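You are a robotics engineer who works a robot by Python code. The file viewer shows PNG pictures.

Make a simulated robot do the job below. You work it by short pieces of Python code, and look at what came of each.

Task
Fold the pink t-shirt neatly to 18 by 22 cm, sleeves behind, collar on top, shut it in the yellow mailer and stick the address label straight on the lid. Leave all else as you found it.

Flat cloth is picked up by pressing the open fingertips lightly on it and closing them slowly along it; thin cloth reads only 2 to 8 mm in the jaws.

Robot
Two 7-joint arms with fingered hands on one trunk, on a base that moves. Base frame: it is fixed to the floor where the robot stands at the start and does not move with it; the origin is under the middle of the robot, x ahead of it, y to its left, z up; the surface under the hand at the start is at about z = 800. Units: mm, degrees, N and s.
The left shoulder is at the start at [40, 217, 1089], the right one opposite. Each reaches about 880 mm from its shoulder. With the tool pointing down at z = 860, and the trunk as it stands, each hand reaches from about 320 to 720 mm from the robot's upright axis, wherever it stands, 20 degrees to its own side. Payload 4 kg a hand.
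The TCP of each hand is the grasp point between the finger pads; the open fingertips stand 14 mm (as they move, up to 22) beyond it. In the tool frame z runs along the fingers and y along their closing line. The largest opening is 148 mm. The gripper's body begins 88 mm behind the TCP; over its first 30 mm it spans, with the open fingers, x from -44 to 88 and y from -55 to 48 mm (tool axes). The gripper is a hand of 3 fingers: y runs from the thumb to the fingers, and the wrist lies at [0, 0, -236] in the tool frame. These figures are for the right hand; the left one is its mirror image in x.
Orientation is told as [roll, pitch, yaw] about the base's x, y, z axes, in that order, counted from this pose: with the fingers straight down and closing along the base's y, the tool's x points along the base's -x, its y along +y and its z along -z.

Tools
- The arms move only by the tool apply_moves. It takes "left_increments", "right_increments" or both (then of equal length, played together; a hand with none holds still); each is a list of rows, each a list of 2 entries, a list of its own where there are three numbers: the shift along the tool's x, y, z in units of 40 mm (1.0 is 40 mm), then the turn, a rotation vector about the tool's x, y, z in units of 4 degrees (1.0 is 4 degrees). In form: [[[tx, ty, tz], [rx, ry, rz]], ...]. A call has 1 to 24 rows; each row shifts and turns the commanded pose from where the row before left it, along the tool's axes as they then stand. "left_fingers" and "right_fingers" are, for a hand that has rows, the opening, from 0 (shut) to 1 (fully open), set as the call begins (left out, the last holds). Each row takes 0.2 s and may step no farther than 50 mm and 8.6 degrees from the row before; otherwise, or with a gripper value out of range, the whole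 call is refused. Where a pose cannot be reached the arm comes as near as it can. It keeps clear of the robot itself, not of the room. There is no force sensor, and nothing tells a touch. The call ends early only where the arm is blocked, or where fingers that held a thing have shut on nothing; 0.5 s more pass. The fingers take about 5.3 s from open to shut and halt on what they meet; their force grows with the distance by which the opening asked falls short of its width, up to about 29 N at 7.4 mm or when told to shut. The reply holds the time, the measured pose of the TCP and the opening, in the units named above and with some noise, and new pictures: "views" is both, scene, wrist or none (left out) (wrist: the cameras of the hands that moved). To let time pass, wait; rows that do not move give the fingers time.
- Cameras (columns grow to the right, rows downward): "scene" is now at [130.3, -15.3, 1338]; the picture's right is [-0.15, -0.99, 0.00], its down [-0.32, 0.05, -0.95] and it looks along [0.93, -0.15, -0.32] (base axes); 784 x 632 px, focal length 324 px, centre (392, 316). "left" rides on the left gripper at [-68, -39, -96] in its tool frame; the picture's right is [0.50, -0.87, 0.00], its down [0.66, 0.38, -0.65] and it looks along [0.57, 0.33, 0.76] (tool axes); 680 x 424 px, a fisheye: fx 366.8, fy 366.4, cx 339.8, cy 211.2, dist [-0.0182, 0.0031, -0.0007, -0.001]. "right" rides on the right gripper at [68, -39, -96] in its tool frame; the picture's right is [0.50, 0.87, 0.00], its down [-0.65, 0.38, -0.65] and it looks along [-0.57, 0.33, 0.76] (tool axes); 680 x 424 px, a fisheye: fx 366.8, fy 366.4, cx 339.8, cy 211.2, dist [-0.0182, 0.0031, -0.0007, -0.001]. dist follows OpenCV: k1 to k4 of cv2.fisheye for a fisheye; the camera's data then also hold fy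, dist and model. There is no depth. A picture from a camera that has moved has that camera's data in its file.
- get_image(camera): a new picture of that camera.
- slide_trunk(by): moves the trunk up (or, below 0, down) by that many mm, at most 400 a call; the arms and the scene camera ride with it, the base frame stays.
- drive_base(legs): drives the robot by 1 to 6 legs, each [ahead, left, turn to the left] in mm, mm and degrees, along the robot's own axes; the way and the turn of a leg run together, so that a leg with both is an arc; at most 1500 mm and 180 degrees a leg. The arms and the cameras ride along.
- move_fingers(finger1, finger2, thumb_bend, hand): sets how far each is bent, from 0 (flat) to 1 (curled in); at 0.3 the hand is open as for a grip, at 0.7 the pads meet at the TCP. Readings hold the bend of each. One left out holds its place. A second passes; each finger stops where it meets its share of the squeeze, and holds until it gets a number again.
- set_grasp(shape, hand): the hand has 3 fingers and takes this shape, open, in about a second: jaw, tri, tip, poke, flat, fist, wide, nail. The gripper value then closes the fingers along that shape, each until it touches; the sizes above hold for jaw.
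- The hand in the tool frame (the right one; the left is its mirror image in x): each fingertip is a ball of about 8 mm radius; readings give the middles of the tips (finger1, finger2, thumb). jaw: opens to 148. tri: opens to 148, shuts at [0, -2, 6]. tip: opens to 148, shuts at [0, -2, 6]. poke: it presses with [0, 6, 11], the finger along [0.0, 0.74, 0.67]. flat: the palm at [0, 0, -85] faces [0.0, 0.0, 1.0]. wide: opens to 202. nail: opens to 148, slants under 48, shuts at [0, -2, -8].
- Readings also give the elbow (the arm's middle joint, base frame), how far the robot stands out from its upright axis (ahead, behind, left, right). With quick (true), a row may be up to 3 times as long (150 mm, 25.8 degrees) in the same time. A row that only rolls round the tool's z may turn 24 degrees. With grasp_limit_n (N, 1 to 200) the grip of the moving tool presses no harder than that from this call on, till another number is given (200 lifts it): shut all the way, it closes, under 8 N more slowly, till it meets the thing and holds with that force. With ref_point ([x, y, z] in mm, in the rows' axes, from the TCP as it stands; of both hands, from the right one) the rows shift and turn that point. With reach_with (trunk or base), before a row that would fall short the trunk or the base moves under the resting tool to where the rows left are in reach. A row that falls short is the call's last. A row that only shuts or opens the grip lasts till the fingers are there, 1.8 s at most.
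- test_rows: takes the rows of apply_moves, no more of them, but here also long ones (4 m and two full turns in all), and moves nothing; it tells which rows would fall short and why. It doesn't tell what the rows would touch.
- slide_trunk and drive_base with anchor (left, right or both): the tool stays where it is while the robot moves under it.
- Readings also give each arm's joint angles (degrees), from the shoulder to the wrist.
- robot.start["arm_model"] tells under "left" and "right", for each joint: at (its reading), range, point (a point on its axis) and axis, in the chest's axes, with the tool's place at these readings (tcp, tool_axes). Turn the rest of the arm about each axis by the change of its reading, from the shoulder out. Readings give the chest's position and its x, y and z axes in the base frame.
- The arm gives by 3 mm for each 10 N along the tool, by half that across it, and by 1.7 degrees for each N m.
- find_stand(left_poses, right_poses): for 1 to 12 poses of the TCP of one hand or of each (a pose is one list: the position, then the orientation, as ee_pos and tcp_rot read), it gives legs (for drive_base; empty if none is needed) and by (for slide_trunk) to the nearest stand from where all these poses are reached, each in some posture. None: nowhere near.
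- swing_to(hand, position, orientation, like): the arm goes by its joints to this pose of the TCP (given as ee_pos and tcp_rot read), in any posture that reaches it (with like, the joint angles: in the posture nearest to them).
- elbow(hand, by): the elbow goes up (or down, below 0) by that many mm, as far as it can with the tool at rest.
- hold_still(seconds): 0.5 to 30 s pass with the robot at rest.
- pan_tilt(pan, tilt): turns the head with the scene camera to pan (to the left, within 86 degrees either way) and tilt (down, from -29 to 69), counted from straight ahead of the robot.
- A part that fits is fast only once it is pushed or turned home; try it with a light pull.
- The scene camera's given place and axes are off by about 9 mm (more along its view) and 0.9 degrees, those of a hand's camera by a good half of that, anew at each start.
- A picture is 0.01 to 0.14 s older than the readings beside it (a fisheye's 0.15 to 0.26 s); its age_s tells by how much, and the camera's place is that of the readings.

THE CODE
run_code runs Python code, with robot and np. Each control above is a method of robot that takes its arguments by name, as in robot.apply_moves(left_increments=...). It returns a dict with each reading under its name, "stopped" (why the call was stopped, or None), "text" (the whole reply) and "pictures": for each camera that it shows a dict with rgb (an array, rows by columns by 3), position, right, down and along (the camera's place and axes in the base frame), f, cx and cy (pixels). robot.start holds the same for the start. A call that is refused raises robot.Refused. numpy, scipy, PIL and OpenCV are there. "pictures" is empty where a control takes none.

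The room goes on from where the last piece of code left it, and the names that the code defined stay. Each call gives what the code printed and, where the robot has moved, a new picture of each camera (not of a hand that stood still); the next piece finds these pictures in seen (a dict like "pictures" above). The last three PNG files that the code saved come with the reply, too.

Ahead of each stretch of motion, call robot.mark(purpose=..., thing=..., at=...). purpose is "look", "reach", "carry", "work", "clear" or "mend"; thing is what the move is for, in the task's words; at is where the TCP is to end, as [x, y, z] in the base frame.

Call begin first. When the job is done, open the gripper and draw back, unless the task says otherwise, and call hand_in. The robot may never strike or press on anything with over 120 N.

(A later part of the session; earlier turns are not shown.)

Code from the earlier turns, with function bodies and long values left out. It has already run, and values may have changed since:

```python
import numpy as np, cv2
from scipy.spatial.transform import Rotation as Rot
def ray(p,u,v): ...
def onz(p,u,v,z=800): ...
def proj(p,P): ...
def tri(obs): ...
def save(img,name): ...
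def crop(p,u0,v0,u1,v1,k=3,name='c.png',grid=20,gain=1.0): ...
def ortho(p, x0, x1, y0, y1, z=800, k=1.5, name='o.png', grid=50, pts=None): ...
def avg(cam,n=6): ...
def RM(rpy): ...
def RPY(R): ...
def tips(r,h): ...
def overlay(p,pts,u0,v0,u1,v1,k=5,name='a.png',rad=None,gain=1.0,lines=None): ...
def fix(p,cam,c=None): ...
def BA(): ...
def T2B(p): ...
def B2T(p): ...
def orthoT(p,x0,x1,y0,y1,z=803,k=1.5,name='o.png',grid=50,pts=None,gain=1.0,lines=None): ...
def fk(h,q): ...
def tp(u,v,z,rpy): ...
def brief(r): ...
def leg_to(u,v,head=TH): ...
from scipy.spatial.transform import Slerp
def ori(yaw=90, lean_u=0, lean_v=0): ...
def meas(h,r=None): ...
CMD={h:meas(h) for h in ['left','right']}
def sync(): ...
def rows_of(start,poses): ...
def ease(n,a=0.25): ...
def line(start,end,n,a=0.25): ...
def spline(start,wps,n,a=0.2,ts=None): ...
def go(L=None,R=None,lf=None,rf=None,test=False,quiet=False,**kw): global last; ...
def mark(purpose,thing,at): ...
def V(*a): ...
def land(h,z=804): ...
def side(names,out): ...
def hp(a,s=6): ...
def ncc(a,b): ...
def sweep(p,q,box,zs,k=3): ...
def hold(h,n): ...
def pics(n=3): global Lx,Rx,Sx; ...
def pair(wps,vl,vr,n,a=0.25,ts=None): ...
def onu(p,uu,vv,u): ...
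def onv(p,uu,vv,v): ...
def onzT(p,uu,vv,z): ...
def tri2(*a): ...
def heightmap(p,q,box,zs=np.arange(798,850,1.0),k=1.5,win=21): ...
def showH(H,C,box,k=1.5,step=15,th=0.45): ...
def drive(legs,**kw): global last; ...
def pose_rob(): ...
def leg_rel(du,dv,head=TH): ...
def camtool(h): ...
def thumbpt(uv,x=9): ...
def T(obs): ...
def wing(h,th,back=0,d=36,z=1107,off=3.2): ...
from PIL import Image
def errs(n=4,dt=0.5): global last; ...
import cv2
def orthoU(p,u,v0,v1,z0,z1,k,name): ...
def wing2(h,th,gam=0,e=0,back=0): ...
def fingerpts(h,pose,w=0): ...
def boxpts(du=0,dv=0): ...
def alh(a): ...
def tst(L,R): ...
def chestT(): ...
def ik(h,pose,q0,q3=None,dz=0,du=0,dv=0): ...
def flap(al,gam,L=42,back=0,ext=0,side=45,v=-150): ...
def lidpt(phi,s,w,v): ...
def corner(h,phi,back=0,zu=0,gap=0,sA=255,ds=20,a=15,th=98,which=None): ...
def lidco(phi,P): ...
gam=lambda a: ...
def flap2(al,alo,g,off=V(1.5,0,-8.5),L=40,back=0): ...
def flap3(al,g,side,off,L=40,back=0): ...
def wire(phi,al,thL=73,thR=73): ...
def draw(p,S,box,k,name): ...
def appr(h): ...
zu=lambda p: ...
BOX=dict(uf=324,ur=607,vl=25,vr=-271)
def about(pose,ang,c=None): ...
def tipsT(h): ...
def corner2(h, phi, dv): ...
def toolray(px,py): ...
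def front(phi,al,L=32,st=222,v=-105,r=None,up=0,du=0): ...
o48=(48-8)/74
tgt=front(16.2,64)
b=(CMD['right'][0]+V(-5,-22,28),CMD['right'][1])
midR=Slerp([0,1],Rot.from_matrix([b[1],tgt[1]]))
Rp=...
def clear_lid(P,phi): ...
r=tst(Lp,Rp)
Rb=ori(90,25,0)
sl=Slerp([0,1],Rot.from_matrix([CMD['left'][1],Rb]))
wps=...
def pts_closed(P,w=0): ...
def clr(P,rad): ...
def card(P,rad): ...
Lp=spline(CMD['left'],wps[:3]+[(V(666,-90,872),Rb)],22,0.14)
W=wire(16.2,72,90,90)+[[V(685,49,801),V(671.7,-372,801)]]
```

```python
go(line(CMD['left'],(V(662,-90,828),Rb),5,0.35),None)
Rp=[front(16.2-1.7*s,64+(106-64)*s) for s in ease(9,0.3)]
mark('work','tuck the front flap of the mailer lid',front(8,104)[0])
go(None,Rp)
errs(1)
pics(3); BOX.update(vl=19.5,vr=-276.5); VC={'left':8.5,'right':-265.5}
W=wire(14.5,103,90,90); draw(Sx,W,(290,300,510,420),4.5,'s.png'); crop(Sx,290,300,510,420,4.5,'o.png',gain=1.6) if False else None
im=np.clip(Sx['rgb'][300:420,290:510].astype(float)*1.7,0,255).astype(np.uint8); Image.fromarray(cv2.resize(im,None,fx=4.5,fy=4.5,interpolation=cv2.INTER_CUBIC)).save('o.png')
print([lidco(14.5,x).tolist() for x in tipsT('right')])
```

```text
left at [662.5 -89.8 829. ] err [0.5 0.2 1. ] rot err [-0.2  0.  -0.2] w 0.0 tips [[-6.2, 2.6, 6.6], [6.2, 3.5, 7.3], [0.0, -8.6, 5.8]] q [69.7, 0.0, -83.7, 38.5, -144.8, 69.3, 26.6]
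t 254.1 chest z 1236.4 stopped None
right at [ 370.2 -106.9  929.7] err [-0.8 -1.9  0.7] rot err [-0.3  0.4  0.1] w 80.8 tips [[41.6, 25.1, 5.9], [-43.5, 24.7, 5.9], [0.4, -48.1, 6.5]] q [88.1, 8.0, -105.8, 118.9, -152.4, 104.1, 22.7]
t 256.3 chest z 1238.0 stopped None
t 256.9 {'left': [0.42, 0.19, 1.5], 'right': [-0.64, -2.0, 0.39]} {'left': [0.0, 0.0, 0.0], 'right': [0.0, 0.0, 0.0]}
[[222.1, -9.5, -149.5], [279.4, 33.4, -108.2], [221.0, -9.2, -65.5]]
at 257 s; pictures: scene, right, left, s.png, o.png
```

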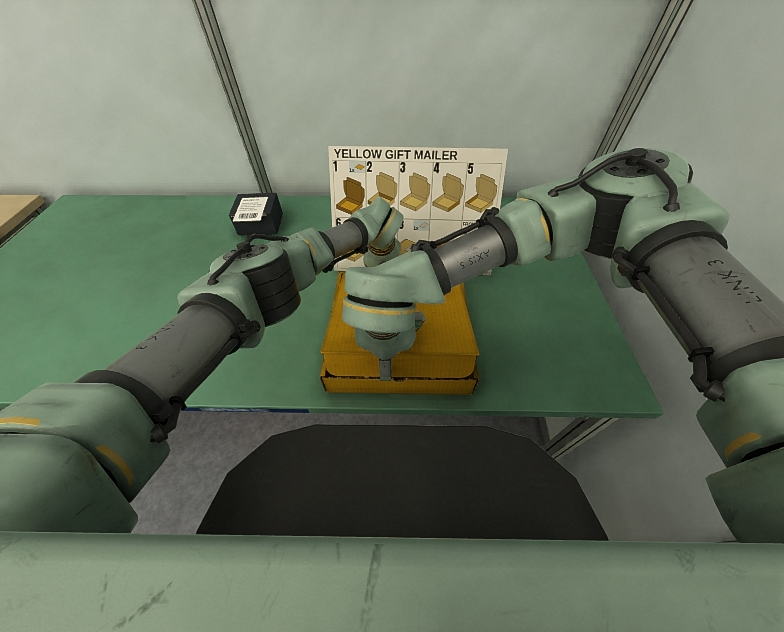

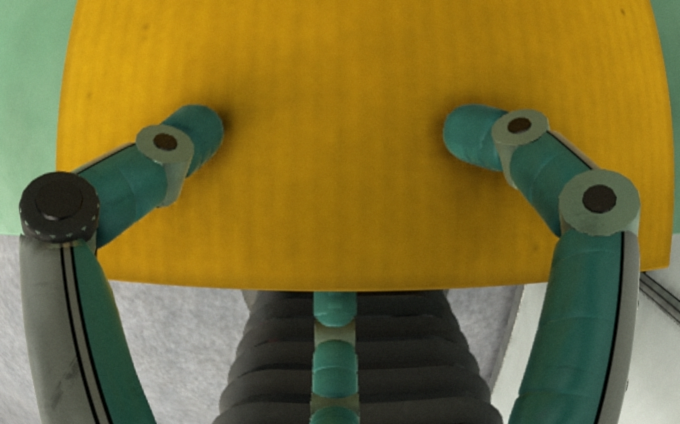

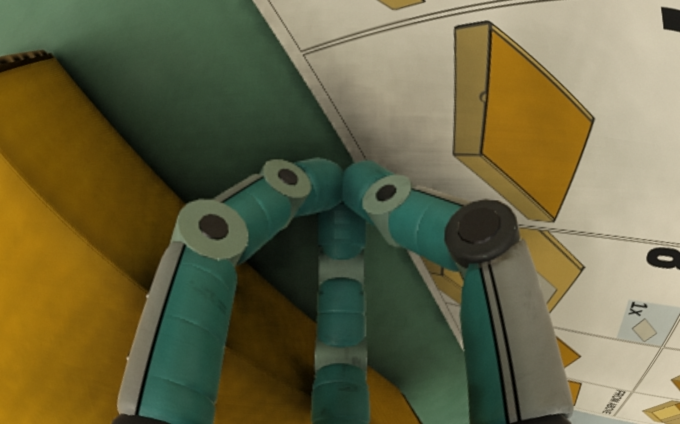

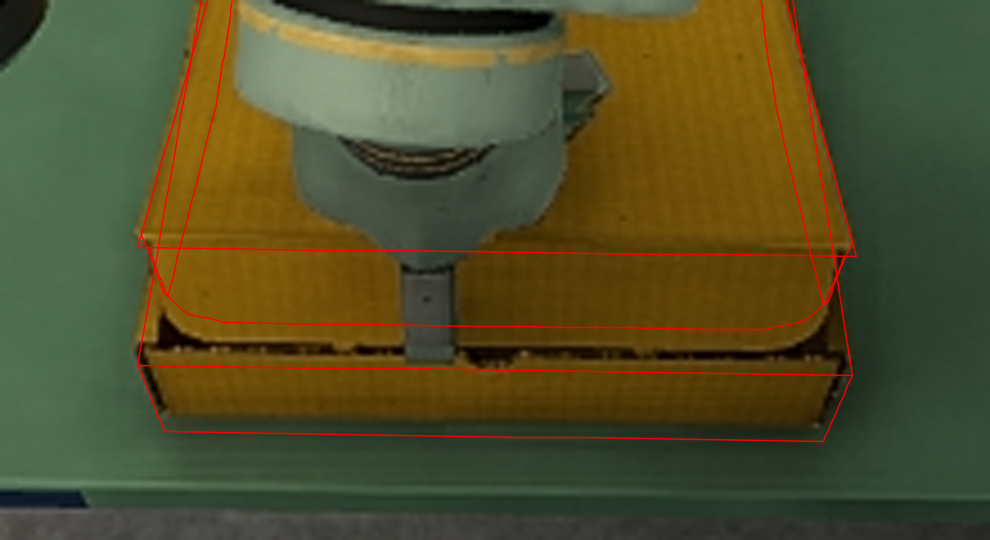

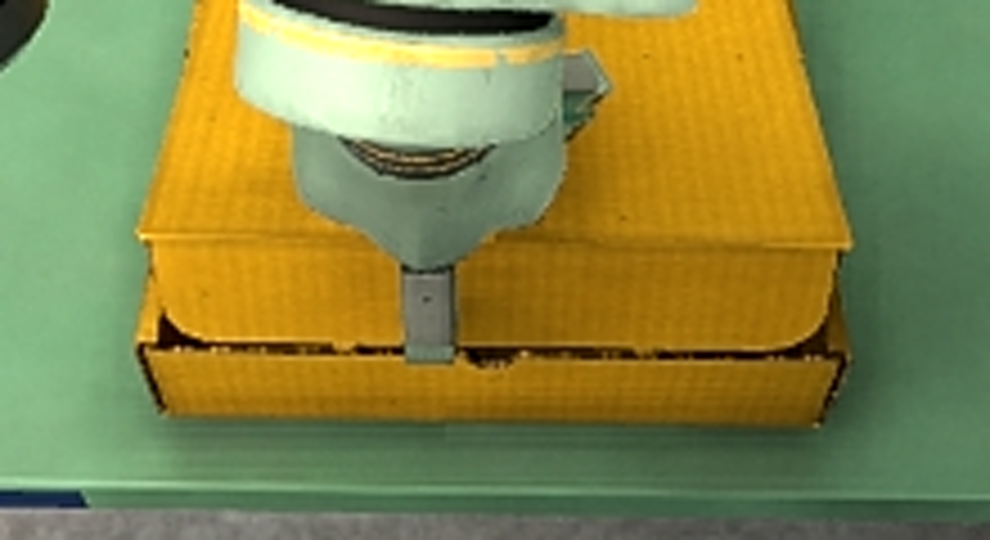

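```python
c=lambda x,y:(290+x/4.5-0.5,300+y/4.5-0.5)
print('front top',onzT(Sx,*c(138,344),866),onzT(Sx,*c(848,355),866),'bottom',onzT(Sx,*c(160,413),801),onzT(Sx,*c(820,426),801))
print('rear bottom L cam',onzT(Lx,50,52,801),onzT(Lx,120,135,801),onzT(Lx,415,412,801))
print('rear top L cam',onzT(Lx,0,152,867),onzT(Lx,80,245,867),onzT(Lx,150,297,867),onzT(Lx,270,378,867))
print('crease',T([(Sx,*c(853,244)),(Rx,668,268)]))
for du in (8,9,10):
    HG=V(606.5+du,0,866)
    for phi in (14,14.5,15):
        print(du,phi,'crease y',np.round((proj(Sx,T2B(lidpt(phi,278.5,0,-129)))[0,1]-299.5)*4.5),'R cam y',np.round(proj(Rx,T2B(lidpt(phi,279.5,-1,-107)))[0,1]),'tip y',[ (al,np.round((proj(Sx,T2B(lidpt(phi,278.5+56*np.cos(np.radians(al)),56*np.sin(np.radians(al)),-129)))[0,1]-299.5)*4.5)) for al in (85,90,95)])
```

```text
front top [333.7  20.8 866. ] [ 332.9 -276.1  866. ] bottom [332.8  22.7 801. ] [ 331.1 -276.2  801. ]
rear bottom L cam [614.3  18.1 801. ] [614.4 -24.7 801. ] [ 604.2 -339.7  801. ]
rear top L cam [614.3  -4.1 867. ] [612.2 -30.5 867. ] [613.3 -50.8 867. ] [612.6 -97.1 867. ]
crease (array([ 340.4, -263.8,  939.1]), [1.4, 1.4])
8 14 crease y 238.0 R cam y 279.0 tip y [(85, np.float64(346.0)), (90, np.float64(337.0)), (95, np.float64(328.0))]
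8 14.5 crease y 234.0 R cam y 281.0 tip y [(85, np.float64(342.0)), (90, np.float64(334.0)), (95, np.float64(324.0))]
8 15 crease y 229.0 R cam y 283.0 tip y [(85, np.float64(339.0)), (90, np.float64(330.0)), (95, np.float64(321.0))]
9 14 crease y 236.0 R cam y 276.0 tip y [(85, np.float64(343.0)), (90, np.float64(335.0)), (95, np.float64(325.0))]
9 14.5 crease y 232.0 R cam y 278.0 tip y [(85, np.float64(340.0)), (90, np.float64(332.0)), (95, np.float64(322.0))]
9 15 crease y 227.0 R cam y 280.0 tip y [(85, np.float64(337.0)), (90, np.float64(328.0)), (95, np.float64(319.0))]
10 14 crease y 234.0 R cam y 274.0 tip y [(85, np.float64(341.0)), (90, np.float64(333.0)), (95, np.float64(323.0))]
10 14.5 crease y 229.0 R cam y 275.0 tip y [(85, np.float64(338.0)), (90, np.float64(329.0)), (95, np.float64(320.0))]
10 15 crease y 225.0 R cam y 277.0 tip y [(85, np.float64(335.0)), (90, np.float64(326.0)), (95, np.float64(317.0))]
at 257 s; pictures: none, as the robot has not moved
```

```python
HG=V(614.5,0,866); BOX.update(uf=333,ur=615,vl=20.5,vr=-276)
sdir=V(-np.cos(np.radians(14)),0,np.sin(np.radians(14)))
Rp=line(CMD['right'],(CMD['right'][0]-12.5*sdir+V(0,0,0.8),CMD['right'][1]),5,0.35)
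go(None,Rp); errs(1); pics(3)
def frontview(phi,al):
    W=wire(phi,al,90,90)[:4]; draw(Sx,W,(290,300,510,420),4.5,'s.png')
    im=np.clip(Sx['rgb'][300:420,290:510].astype(float)*1.7,0,255).astype(np.uint8); Image.fromarray(cv2.resize(im,None,fx=4.5,fy=4.5,interpolation=cv2.INTER_CUBIC)).save('o.png')
frontview(14,103)
print([lidco(14,x).tolist() for x in tipsT('right')])
```

```text
right at [ 380.7 -107.2  927.4] err [-2.4 -2.2  0.6] rot err [-0.3  0.5  0.1] w 80.6 tips [[41.6, 25.1, 5.9], [-43.7, 24.3, 6.1], [0.4, -48.1, 6.5]] q [87.9, 8.5, -105.6, 116.9, -151.7, 102.7, 21.0]
t 258.2 chest z 1238.0 stopped None
t 258.7 {'left': [0.6, 0.65, 1.6], 'right': [-2.04, -2.23, 0.71]} {'left': [0.0, 0.0, 0.0], 'right': [0.0, 0.0, 0.0]}
[[218.8, -10.3, -149.7], [278.5, 32.8, -106.7], [217.8, -9.9, -65.7]]
at 259 s; pictures: scene, right, s.png, o.png
```

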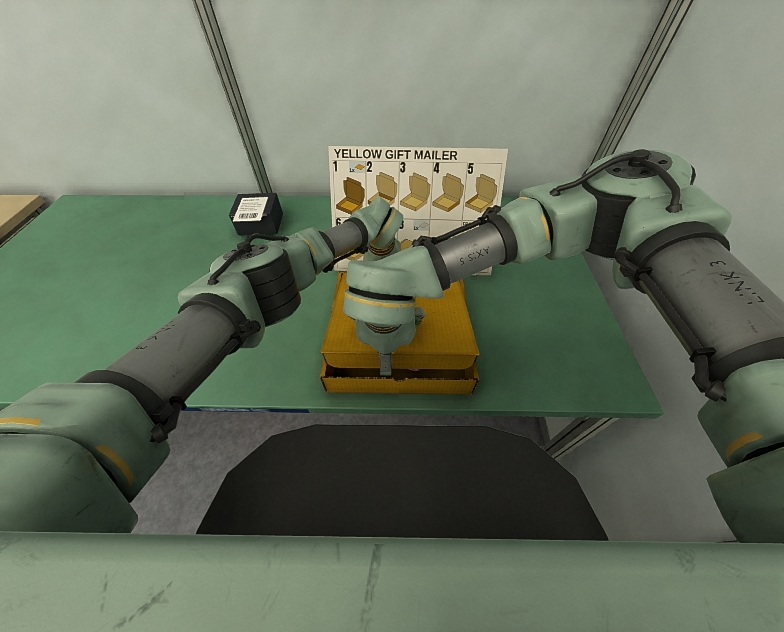

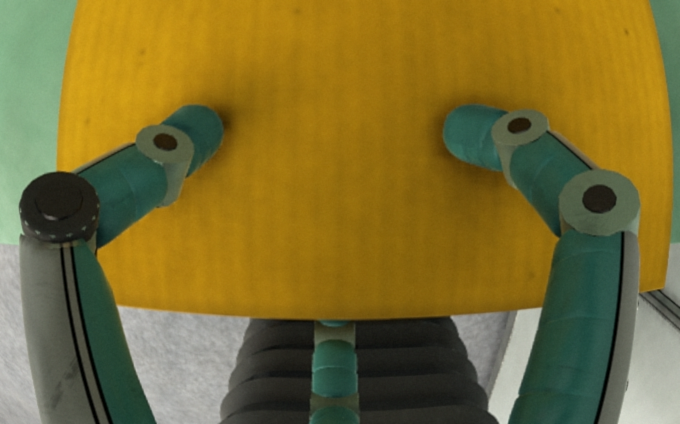

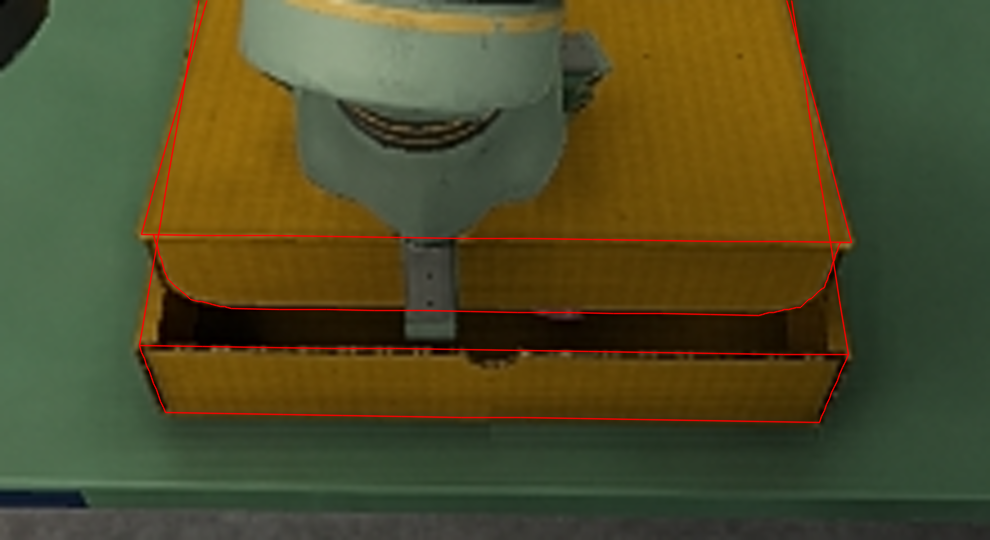

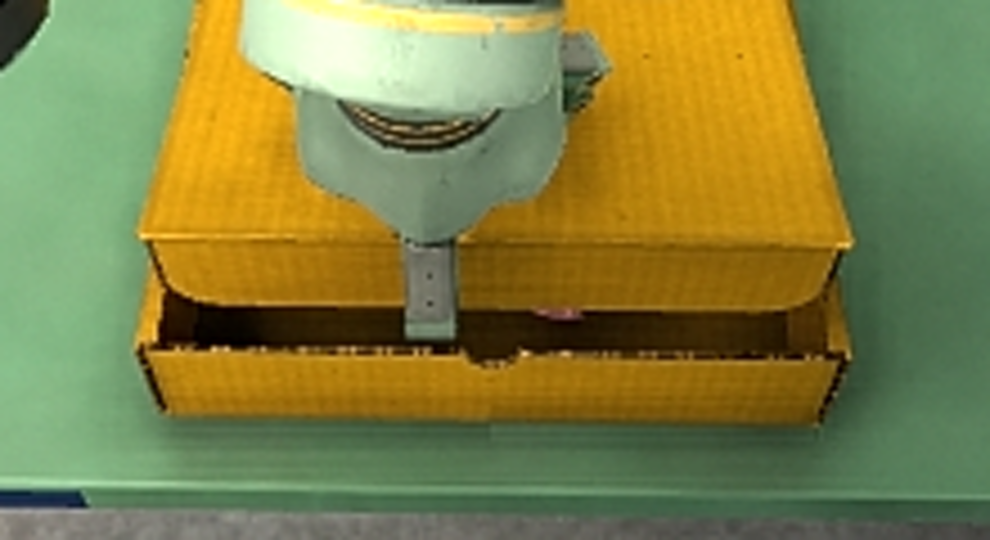

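```python
Rp=[about(CMD['right'],5.2*s) for s in ease(6,0.35)]
r=tst(None,Rp); print(r)
if 'every' in r:
    go(None,Rp); errs(1); pics(3); frontview(8.8,104)
    print([lidco(8.8,x).tolist() for x in tipsT('right')])
```

```text
every row is in reach
right at [ 377.3 -107.1  906.7] err [-1.2 -2.1  1.1] rot err [-0.3  0.1  0.1] w 79.6 tips [[42.2, 23.9, 5.5], [-40.9, 24.2, 5.4], [0.4, -48.1, 6.5]] q [90.6, 4.6, -115.2, 119.1, -156.9, 98.6, 33.1]
t 260.4 chest z 1237.5 stopped None
t 260.9 {'left': [1.09, 0.78, 2.4], 'right': [-1.15, -2.08, 1.04]} {'left': [0.0, 0.0, 0.0], 'right': [0.0, 0.0, 0.0]}
[[217.3, -12.0, -148.8], [275.9, 30.4, -107.8], [217.1, -10.7, -65.5]]
at 261 s; pictures: scene, right, s.png, o.png
```

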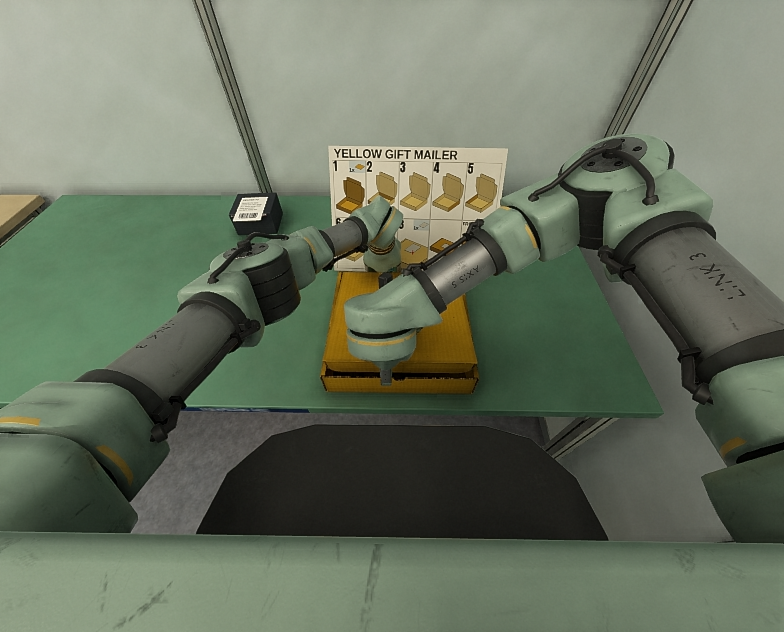

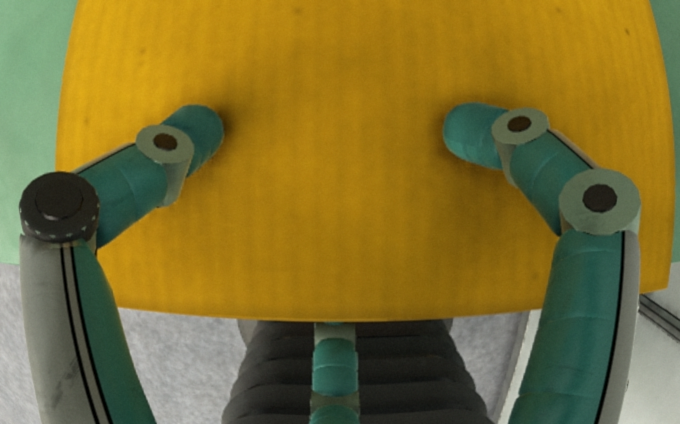

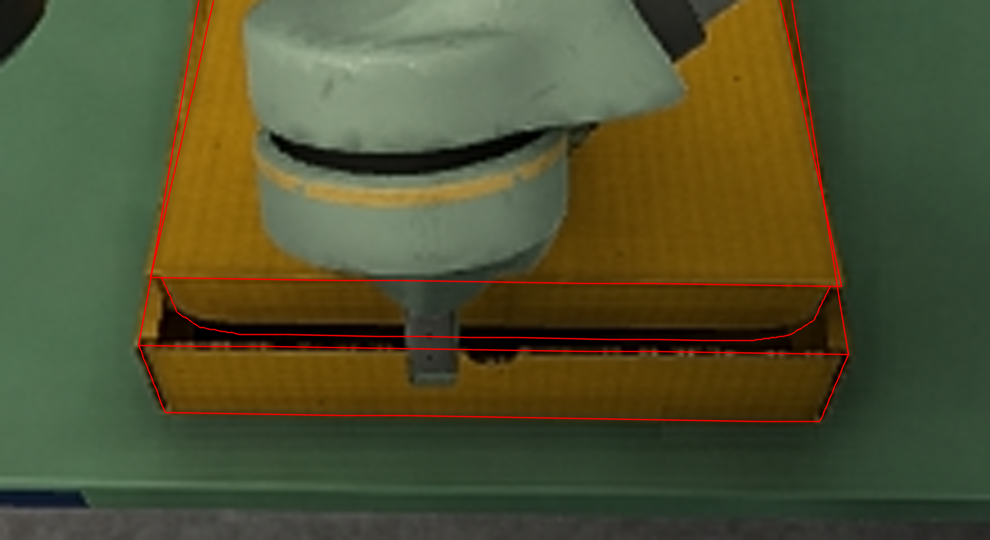

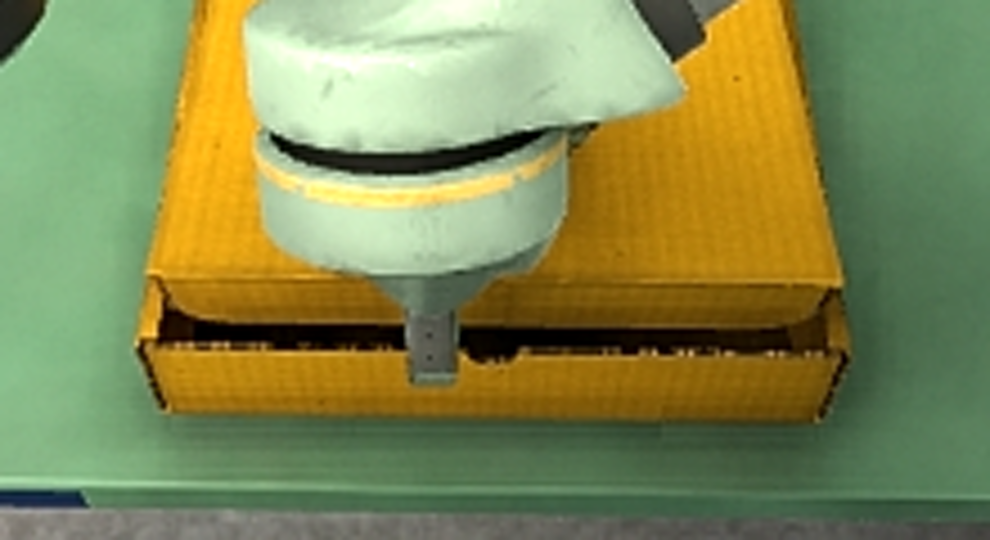

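```python
def toppress(phi,tilt,r,s=217,v=-106,w=-10):
    M=lidpt(phi,s,w,v); t=np.radians(tilt)
    f2=(lidpt(phi,s+np.cos(t),w+np.sin(t),v)-M); z=np.cross(f2,V(0,1,0)); z*=-np.sign(z[2])
    ft=V(-0.866,0.5,0); Mt=np.array([ft,np.cross(V(0,0,1),ft),V(0,0,1)]).T; Mw=np.array([f2,np.cross(z,f2),z]).T
    return M+f2*r/2-z*6,Rot.from_matrix(Mw@Mt.T).as_matrix()
print(CMD['right'][0],toppress(9.1,35.5,48)[0], np.degrees(Rot.from_matrix(CMD['right'][1]@toppress(9.1,35.5,48)[1].T).magnitude()))
rs=[49,51.8,54.6,57.4,60,60]; tl=[33,29,24,19,14,11]; ph=[8.9,8.6,8.2,7.7,7.0,6.0]
Rp=[toppress(a,b_,c_) for a,b_,c_ in zip(ph,tl,rs)]+[toppress(a,10,60) for a in (4.8,3.6,2.4,1.4,0.7,0.3)]
t=go(None,Rp,test=True)
if 'every row is in reach' in t['text']:
    mark('work','press the mailer lid shut',Rp[-1][0])
    go(None,Rp,rf=(60-8)/74); errs(1); pics(3); frontview(0.3,90)
    print([lidco(0,x).tolist() for x in tipsT('right')])
```

```text
[ 378.5 -105.   905.6] [ 378.  -106.   906.9] 0.8511857421664453
right_increments max step 5.19215355300876 4.600000000002906
every row is in reach
right fingertips at the last pose, as now bent (base frame): [[340.0, -245.0, 878.0], [283.0, -187.0, 866.0], [361.0, -164.0, 878.0]]
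right at [ 366.5 -108.2  881. ] err [-0.5 -2.2  1. ] rot err [-0.2 -0.   0.1] w 104.9 tips [[51.8, 30.4, 6.2], [-52.5, 29.9, 6.0], [-0.5, -60.0, 5.0]] q [85.8, 8.7, -108.8, 109.2, -137.5, 90.5, 18.7]
t 263.8 chest z 1237.5 stopped None
t 264.3 {'left': [0.58, 0.33, 1.2], 'right': [-0.58, -2.26, 0.8]} {'left': [0.0, 0.0, 0.0], 'right': [0.0, 0.0, 0.0]}
[[217.7, -11.8, -160.4], [306.6, 3.3, -108.1], [218.2, -12.8, -56.0]]
at 264 s; pictures: scene, right, s.png, o.png
```

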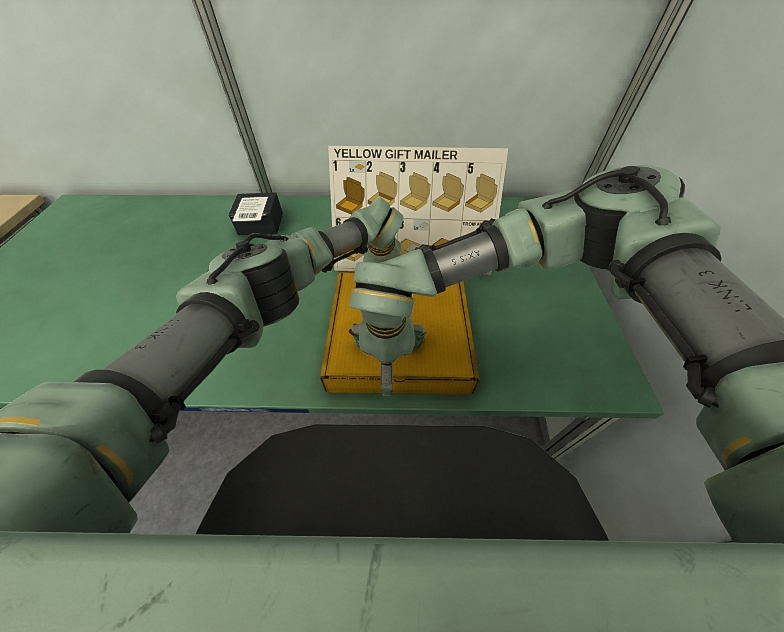

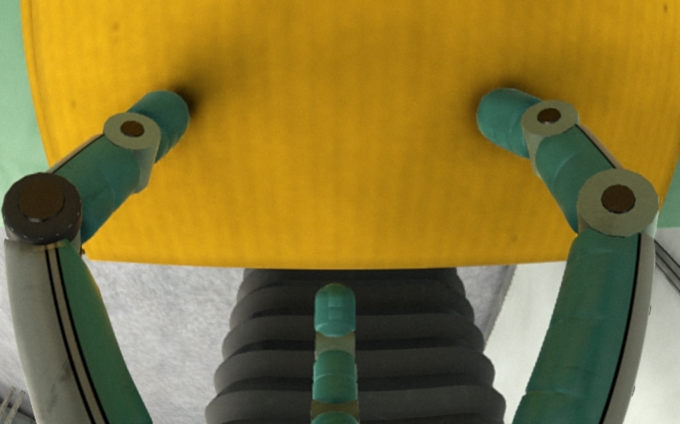

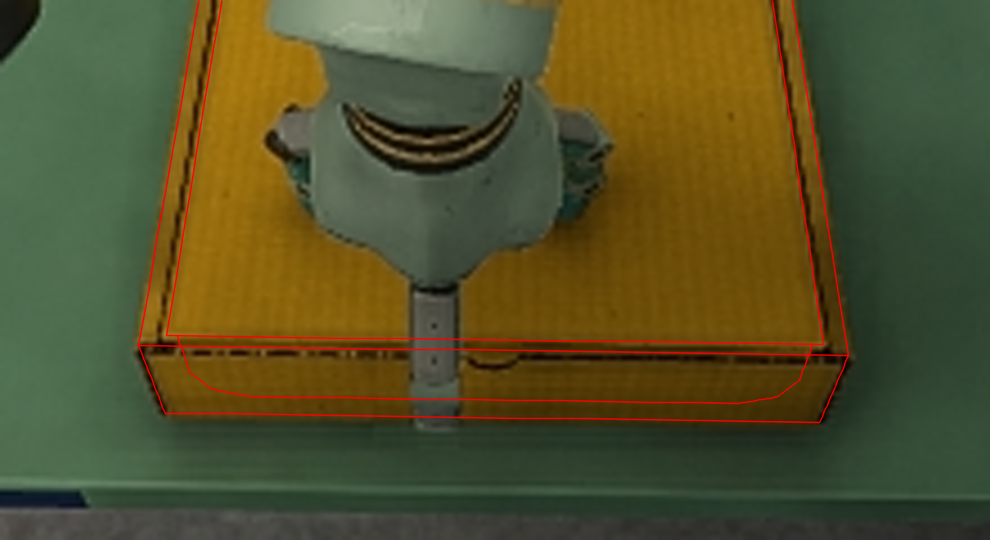

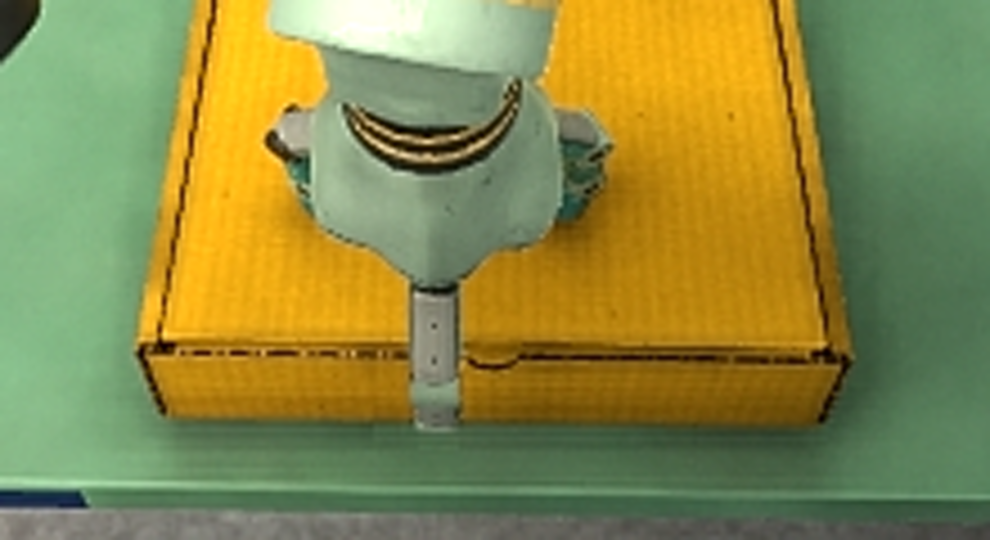

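```python
Rp=line(CMD['right'],(CMD['right'][0]+V(0,0,-6),CMD['right'][1]),3,0.4)
go(None,Rp); errs(1); pics(3); frontview(-0.5,90)
print(np.round(tipsT('right'),1))
Image.fromarray(Lx['rgb'].astype(np.uint8)).save('l.png')
```

```text
right at [ 367.1 -108.4  875. ] err [ 0.1 -2.4  1. ] rot err [-0.2 -0.1  0.1] w 104.7 tips [[50.6, 31.0, 5.5], [-52.5, 29.9, 6.0], [-0.5, -60.0, 5.0]] q [85.1, 8.7, -109.2, 108.8, -138.1, 90.0, 18.9]
t 265.3 chest z 1237.5 stopped None
t 265.9 {'left': [0.51, 0.21, 1.2], 'right': [0.05, -2.29, 0.6]} {'left': [0.0, 0.0, 0.0], 'right': [0.0, 0.0, 0.0]}
[[ 395.9 -160.4  874.1]
 [ 308.5 -108.   858.5]
 [ 397.   -56.1  874.6]]
at 266 s; pictures: scene, right, s.png, o.png, l.png
```

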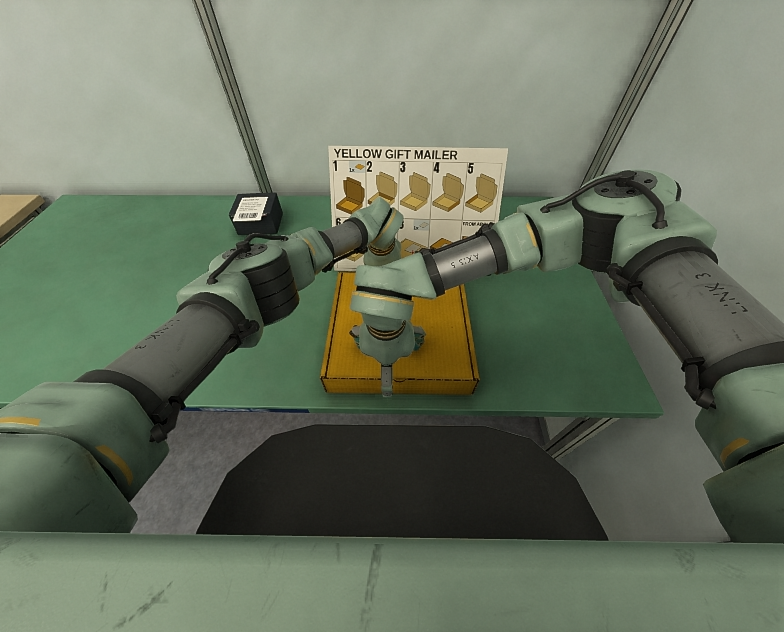

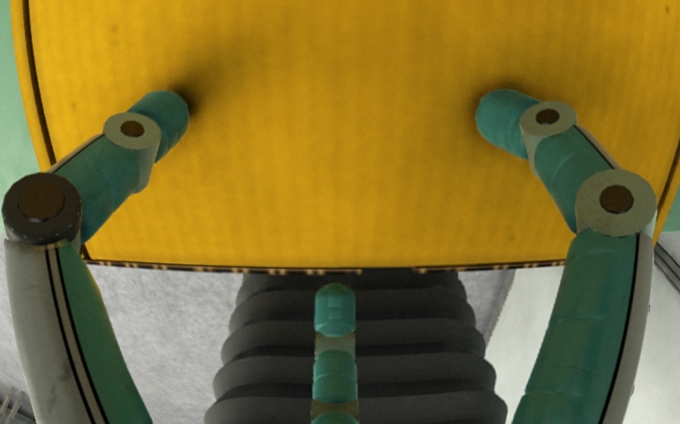

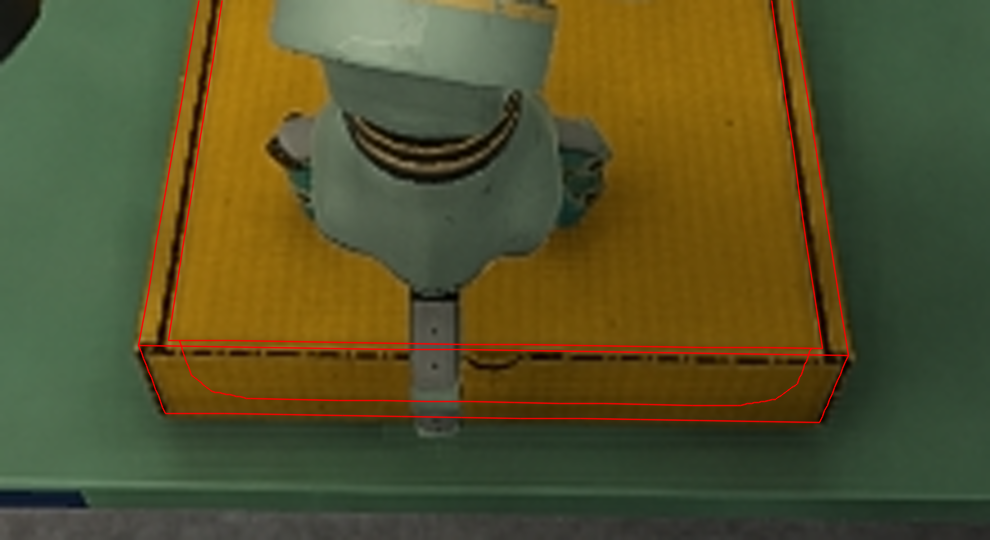

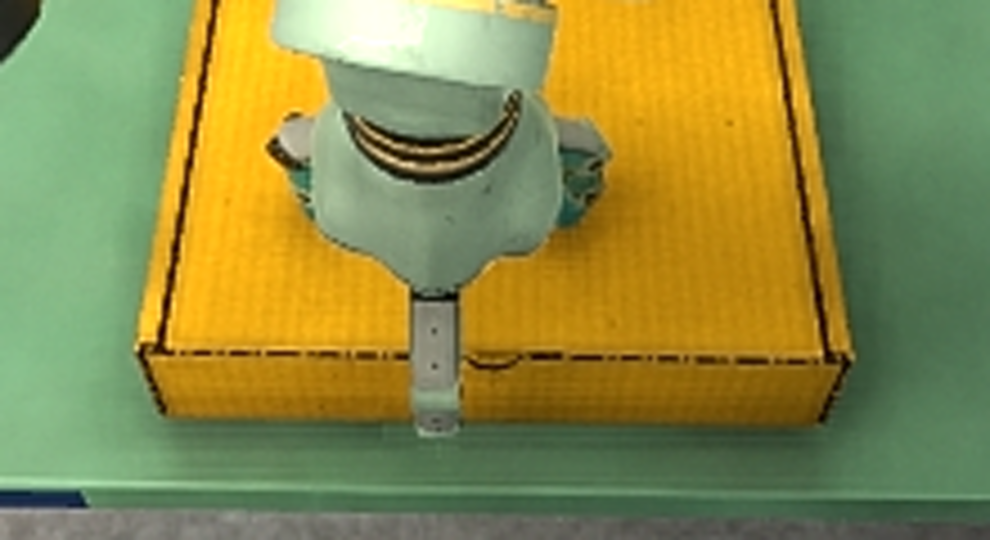

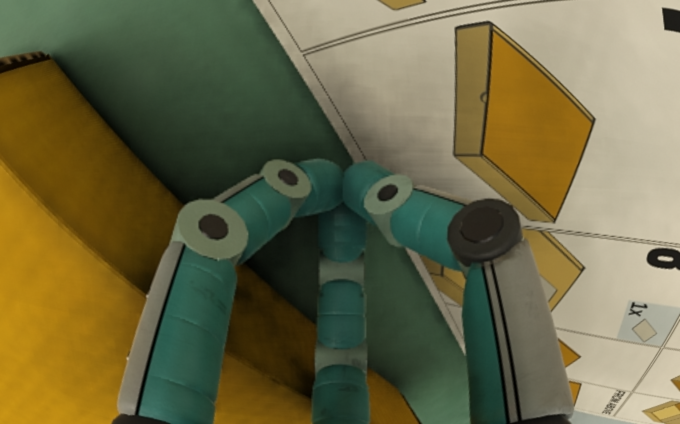

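```python
Rp=line(CMD['right'],(CMD['right'][0]+V(0,0,-4),CMD['right'][1]),2,0.5)
go(None,Rp); errs(1)
print(np.round(tipsT('right'),1))
```

```text
right at [ 366.9 -108.2  871.5] err [-0.1 -2.2  1.5] rot err [-0.2 -0.1  0. ] w 104.7 tips [[52.0, 29.9, 6.0], [-52.5, 29.9, 6.0], [-0.5, -60.0, 5.0]] q [84.7, 8.6, -109.4, 108.5, -138.5, 89.9, 19.0]
t 267.0 chest z 1237.5 stopped None
t 267.5 {'left': [0.39, 0.28, 1.3], 'right': [-0.19, -2.15, 1.8]} {'left': [0.0, 0.0, 0.0], 'right': [0.0, 0.0, 0.0]}
[[ 397.5 -160.   871.3]
 [ 308.3 -107.9  855.5]
 [ 396.7  -55.9  871.7]]
at 267 s; pictures: scene
```

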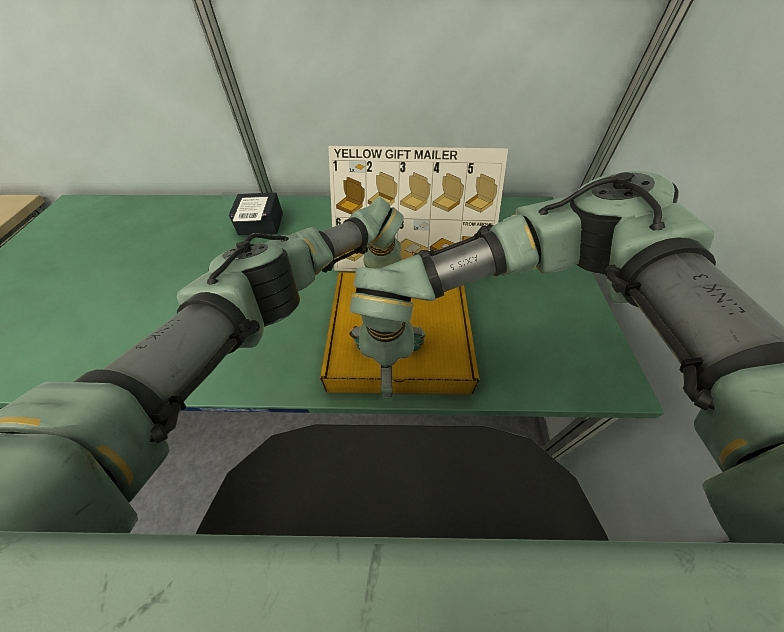

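```python
def sh(P,d): return (P[0]-np.array(d,float),P[1])
def lab(p,pitch,yaw=0): return (np.array(p,float),Rot.from_euler('z',yaw,degrees=True).as_matrix()@ori(90,90-pitch,0))
upL=(V(645,-70,940),ori(90,30,0))
restR=(V(400,-330,1010),ori(150,15,15))
for d in ((110,0,0),(110,120,0),(110,200,0),(110,120,-150)):
  for pit in (15,28):
    path=[upL,sh(lab((740,305,915),pit),d),sh(lab((822,305,875),pit),d),sh(lab((700,305,900),pit),d)]
    print('pick',d,pit,tst(path,[restR]*4)[:150])
for d in ((0,0,0),(-60,0,0),(-60,-80,0),(-120,-80,0),(-60,-80,-150),(-120,-80,-150)):
  for pit,yw in ((30,0),(45,0),(35,-20)):
    path=[upL,lab((600,150,960),pit,yw),sh(lab((432,-128,930),pit,yw),d),sh(lab((432,-128,885),pit,yw),d)]
    print('place',d,pit,yw,tst(path,[restR]*2+[sh((V(500,-140,930),ori(150,5,35)),d),sh((V(505,-128,878),ori(150,5,35)),d)])[:230].replace('(1 is at the shoulder)',''))
```

```text
pick (110, 0, 0) 15 left hand would fall short: row 2, 3, 4 (row 2: joint 5 at its end (1 is at the shoulder); short by 220.0 mm and 26.0 degrees; another posture of the 
pick (110, 0, 0) 28 left hand would fall short: row 2, 3 (row 2: joint 5 at its end (1 is at the shoulder); short by 145.0 mm and 13.0 degrees; another posture of the arm
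pick (110, 120, 0) 15 left hand would fall short: row 2, 3, 4 (row 2: joint 5 at its end (1 is at the shoulder); short by 147.0 mm and 25.0 degrees; another posture of the 
pick (110, 120, 0) 28 left hand would fall short: row 2, 3, 4 (row 2: joint 5 at its end (1 is at the shoulder); short by 111.0 mm and 14.0 degrees; another posture of the 
pick (110, 200, 0) 15 left hand would fall short: row 2, 3, 4 (row 2: joint 3, 5 at its end (1 is at the shoulder); short by 97.0 mm and 25.0 degrees; another posture of th
pick (110, 200, 0) 28 left hand would fall short: row 2, 3, 4 (row 2: joint 5 at its end (1 is at the shoulder); short by 73.0 mm and 13.0 degrees; another posture of the a
pick (110, 120, -150) 15 left hand would fall short: row 2, 3, 4 (row 2: joint 5 at its end (1 is at the shoulder); short by 139.0 mm and 22.0 degrees; another posture of the 
pick (110, 120, -150) 28 left hand would fall short: row 2, 3, 4 (row 2: joint 5 at its end (1 is at the shoulder); short by 58.0 mm and 6.0 degrees; another posture of the ar
place (0, 0, 0) 30 0 left hand would fall short: row 2, 3, 4 (row 2: joint 5 at its end ; short by 87.0 mm and 12.0 degrees; another posture of the arm reaches the last pose; with reach_with the robot looks for a place from which
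place (0, 0, 0) 45 0 left hand would fall short: row 3, 4 (row 3: joint 5 at its end ; short by 267.0 mm and 0.0 degrees; the last pose is in reach with the trunk moved by -250.0 mm; with reach_with the robot looks for a place fr
place (0, 0, 0) 35 -20 left hand would fall short: row 3, 4 (row 3: joint 5 at its end ; short by 254.0 mm and 0.0 degrees; another posture of the arm reaches the last pose; with reach_with the robot looks for a place from which th
place (-60, 0, 0) 30 0 left hand would fall short: row 2, 3, 4 (row 2: joint 5 at its end ; short by 87.0 mm and 12.0 degrees; the last pose is in reach with the trunk moved by -250.0 mm; with reach_with the robot looks for a place
place (-60, 0, 0) 45 0 left hand would fall short: row 3, 4 (row 3: joint 5 at its end ; short by 222.0 mm and 0.0 degrees; the last pose is in reach with the trunk moved by -200.0 mm; with reach_with the robot looks for a place fr
place (-60, 0, 0) 35 -20 left hand would fall short: row 3, 4 (row 3: joint 5 at its end ; short by 225.0 mm and 0.0 degrees; the last pose is in reach with the trunk moved by -200.0 mm; with reach_with the robot looks for a place fr
place (-60, -80, 0) 30 0 left hand would fall short: row 2, 3, 4 (row 2: joint 5 at its end ; short by 87.0 mm and 12.0 degrees; the last pose is in reach with the trunk moved by -200.0 mm; with reach_with the robot looks for a place
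place (-60, -80, 0) 45 0 left hand would fall short: row 3, 4 (row 3: joint 5 at its end ; short by 169.0 mm and 0.0 degrees; the last pose is in reach with the trunk moved by -150.0 mm; with reach_with the robot looks for a place fr
place (-60, -80, 0) 35 -20 left hand would fall short: row 3, 4 (row 3: joint 5 at its end ; short by 157.0 mm and 0.0 degrees; another posture of the arm reaches the last pose; with reach_with the robot looks for a place from which th
place (-120, -80, 0) 30 0 left hand would fall short: row 2, 3, 4 (row 2: joint 5 at its end ; short by 87.0 mm and 12.0 degrees; the last pose is in reach with the trunk moved by -200.0 mm; with reach_with the robot looks for a place
place (-120, -80, 0) 45 0 right hand would fall short: row 4 (row 4: the arm is stretched; short by 27.0 mm and 0.0 degrees; the last pose is in reach with the trunk moved by -250.0 mm; with reach_with the robot looks for a place from which the rows are in
place (-120, -80, 0) 35 -20 left hand would fall short: row 3, 4 (row 3: joint 5 at its end ; short by 128.0 mm and 0.0 degrees; another posture of the arm reaches the last pose; with reach_with the robot looks for a place from which th
place (-60, -80, -150) 30 0 left hand would fall short: row 2, 3, 4 (row 2: joint 5 at its end ; short by 87.0 mm and 12.0 degrees; the last pose is in reach with the trunk moved by -50.0 mm; with reach_with the robot looks for a place 
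place (-60, -80, -150) 45 0 every row is in reach
place (-60, -80, -150) 35 -20 left hand would fall short: row 3, 4 (row 3: joint 5 at its end ; short by 144.0 mm and 0.0 degrees; another posture of the arm reaches the last pose; with reach_with the robot looks for a place from which th
place (-120, -80, -150) 30 0 left hand would fall short: row 2, 3, 4 (row 2: joint 5 at its end ; short by 87.0 mm and 12.0 degrees; the last pose is in reach with the trunk moved by -50.0 mm; with reach_with the robot looks for a place 
place (-120, -80, -150) 45 0 every row is in reach
place (-120, -80, -150) 35 -20 left hand would fall short: row 3, 4 (row 3: joint 5 at its end ; short by 79.0 mm and 0.0 degrees; another posture of the arm reaches the last pose; with reach_with the robot looks for a place from which the
at 267 s; pictures: scene
```

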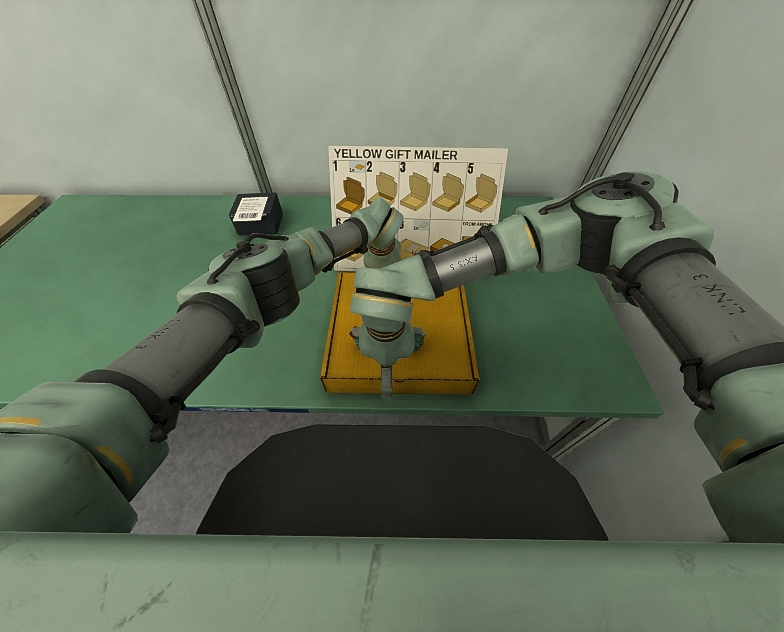

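```python
restR=(V(430,-330,1230),ori(150,25,15))
def short(s): return s.replace('(1 is at the shoulder)','').replace('with reach_with the robot looks for a place from which the rows are in reach','').replace('hand would fall short','')[:200]
for d in ((60,0,-280),(110,0,-280),(110,100,-280),(110,100,-220)):
  for pit in (15,28):
    path=[upL,(V(600,60,1150),ori(90,40,0)),sh(lab((740,305,915),pit),d),sh(lab((822,305,875),pit),d),sh(lab((700,305,900),pit),d)]
    print('pick',d,pit,short(tst(path,[restR]*5)))
for d in ((0,0,-280),(-60,0,-280),(-60,-80,-280),(-120,-80,-280),(-60,-80,-220)):
  for pit,yw in ((28,0),(40,0)):
    path=[upL,(V(600,60,1150),ori(90,40,0)),sh(lab((432,-128,930),pit,yw),d),sh(lab((432,-128,885),pit,yw),d)]
    print('place',d,pit,yw,short(tst(path,[restR]*2+[sh((V(505,-150,930),ori(150,5,35)),d),sh((V(505,-135,878),ori(150,5,35)),d)])))
```

```text
pick (60, 0, -280) 15 every row is in reach
pick (60, 0, -280) 28 every row is in reach
pick (110, 0, -280) 15 every row is in reach
pick (110, 0, -280) 28 every row is in reach
pick (110, 100, -280) 15 left : row 3, 4, 5 (row 3: joint 5 at its end ; short by 31.0 mm and 7.0 degrees; another posture of the arm reaches the last pose; )
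pick (110, 100, -280) 28 every row is in reach
pick (110, 100, -220) 15 left : row 3, 4, 5 (row 3: joint 5 at its end ; short by 53.0 mm and 13.0 degrees; another posture of the arm reaches the last pose; )
pick (110, 100, -220) 28 every row is in reach
place (0, 0, -280) 28 0 every row is in reach
place (0, 0, -280) 40 0 every row is in reach
place (-60, 0, -280) 28 0 every row is in reach
place (-60, 0, -280) 40 0 every row is in reach
place (-60, -80, -280) 28 0 every row is in reach
place (-60, -80, -280) 40 0 every row is in reach
place (-120, -80, -280) 28 0 right : row 3 (row 3: the arm is stretched; short by 7.0 mm and 1.0 degrees; another posture of the arm reaches the last pose; )
place (-120, -80, -280) 40 0 right : row 3 (row 3: the arm is stretched; short by 7.0 mm and 1.0 degrees; another posture of the arm reaches the last pose; )
place (-60, -80, -220) 28 0 left : row 4 (row 4: joint 3, 5 at its end ; short by 32.0 mm and 0.0 degrees; another posture of the arm reaches the last pose; )
place (-60, -80, -220) 40 0 every row is in reach
at 267 s; pictures: scene
```

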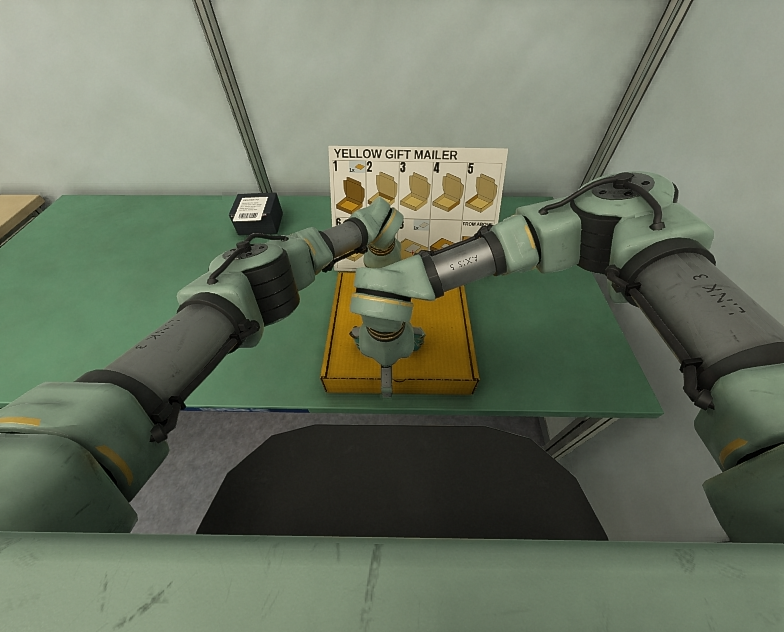

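```python
pL=(V(585,170,985),ori(90,33,0)); pR=(V(450,-330,975),ori(150,8,25))
Lp=spline(CMD['left'],[(V(665,-90,875),Rb),(V(650,-55,935),ori(90,27,0)),pL],16)
Rp=spline(CMD['right'],[(CMD['right'][0]+V(0,-2,40),CMD['right'][1]),pR],16)
t=go(Lp,Rp,test=True)
if 'every row is in reach' in t['text']:
    mark('clear','yellow mailer',pR[0])
    go(Lp,Rp,rf=0.35)
    pics(4); frontview(0,90)
    crop(Sx,215,180,300,245,10,'d.png')
```

```text
left_increments max step 29.751105915998295 0.7222983337048229
right_increments max step 30.006368497629108 2.0530085084035727
every row is in reach
left fingertips at the last pose, as now bent (base frame): [[611.0, 20.0, 979.0], [608.0, 7.0, 979.0], [619.0, 11.0, 985.0]]
right fingertips at the last pose, as now bent (base frame): [[368.0, -488.0, 952.0], [292.0, -416.0, 962.0], [389.0, -396.0, 996.0]]
left at [584.8 170.1 985.6] err [-0.2  0.1  0.6] rot err [-0.2  0.2 -0.2] w 0.0 tips [[-6.7, 2.8, 6.0], [6.0, 2.3, 5.4], [0.3, -8.1, 5.6]] q [79.9, 50.3, -84.2, 97.0, -144.1, 78.5, 29.4]
right at [ 450.1 -330.6  975.2] err [ 0.1 -0.6  0.2] rot err [ 0.1 -0.  -0.1] w 50.7 tips [[29.7, 17.4, 6.0], [-29.1, 17.3, 6.4], [-0.3, -33.9, 5.6]] q [85.5, 55.7, -92.9, 107.2, -103.9, 70.3, -30.4]
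t 272.2 chest z 1237.5 stopped None
at 272 s; pictures: scene, right, left, s.png, o.png, d.png
```

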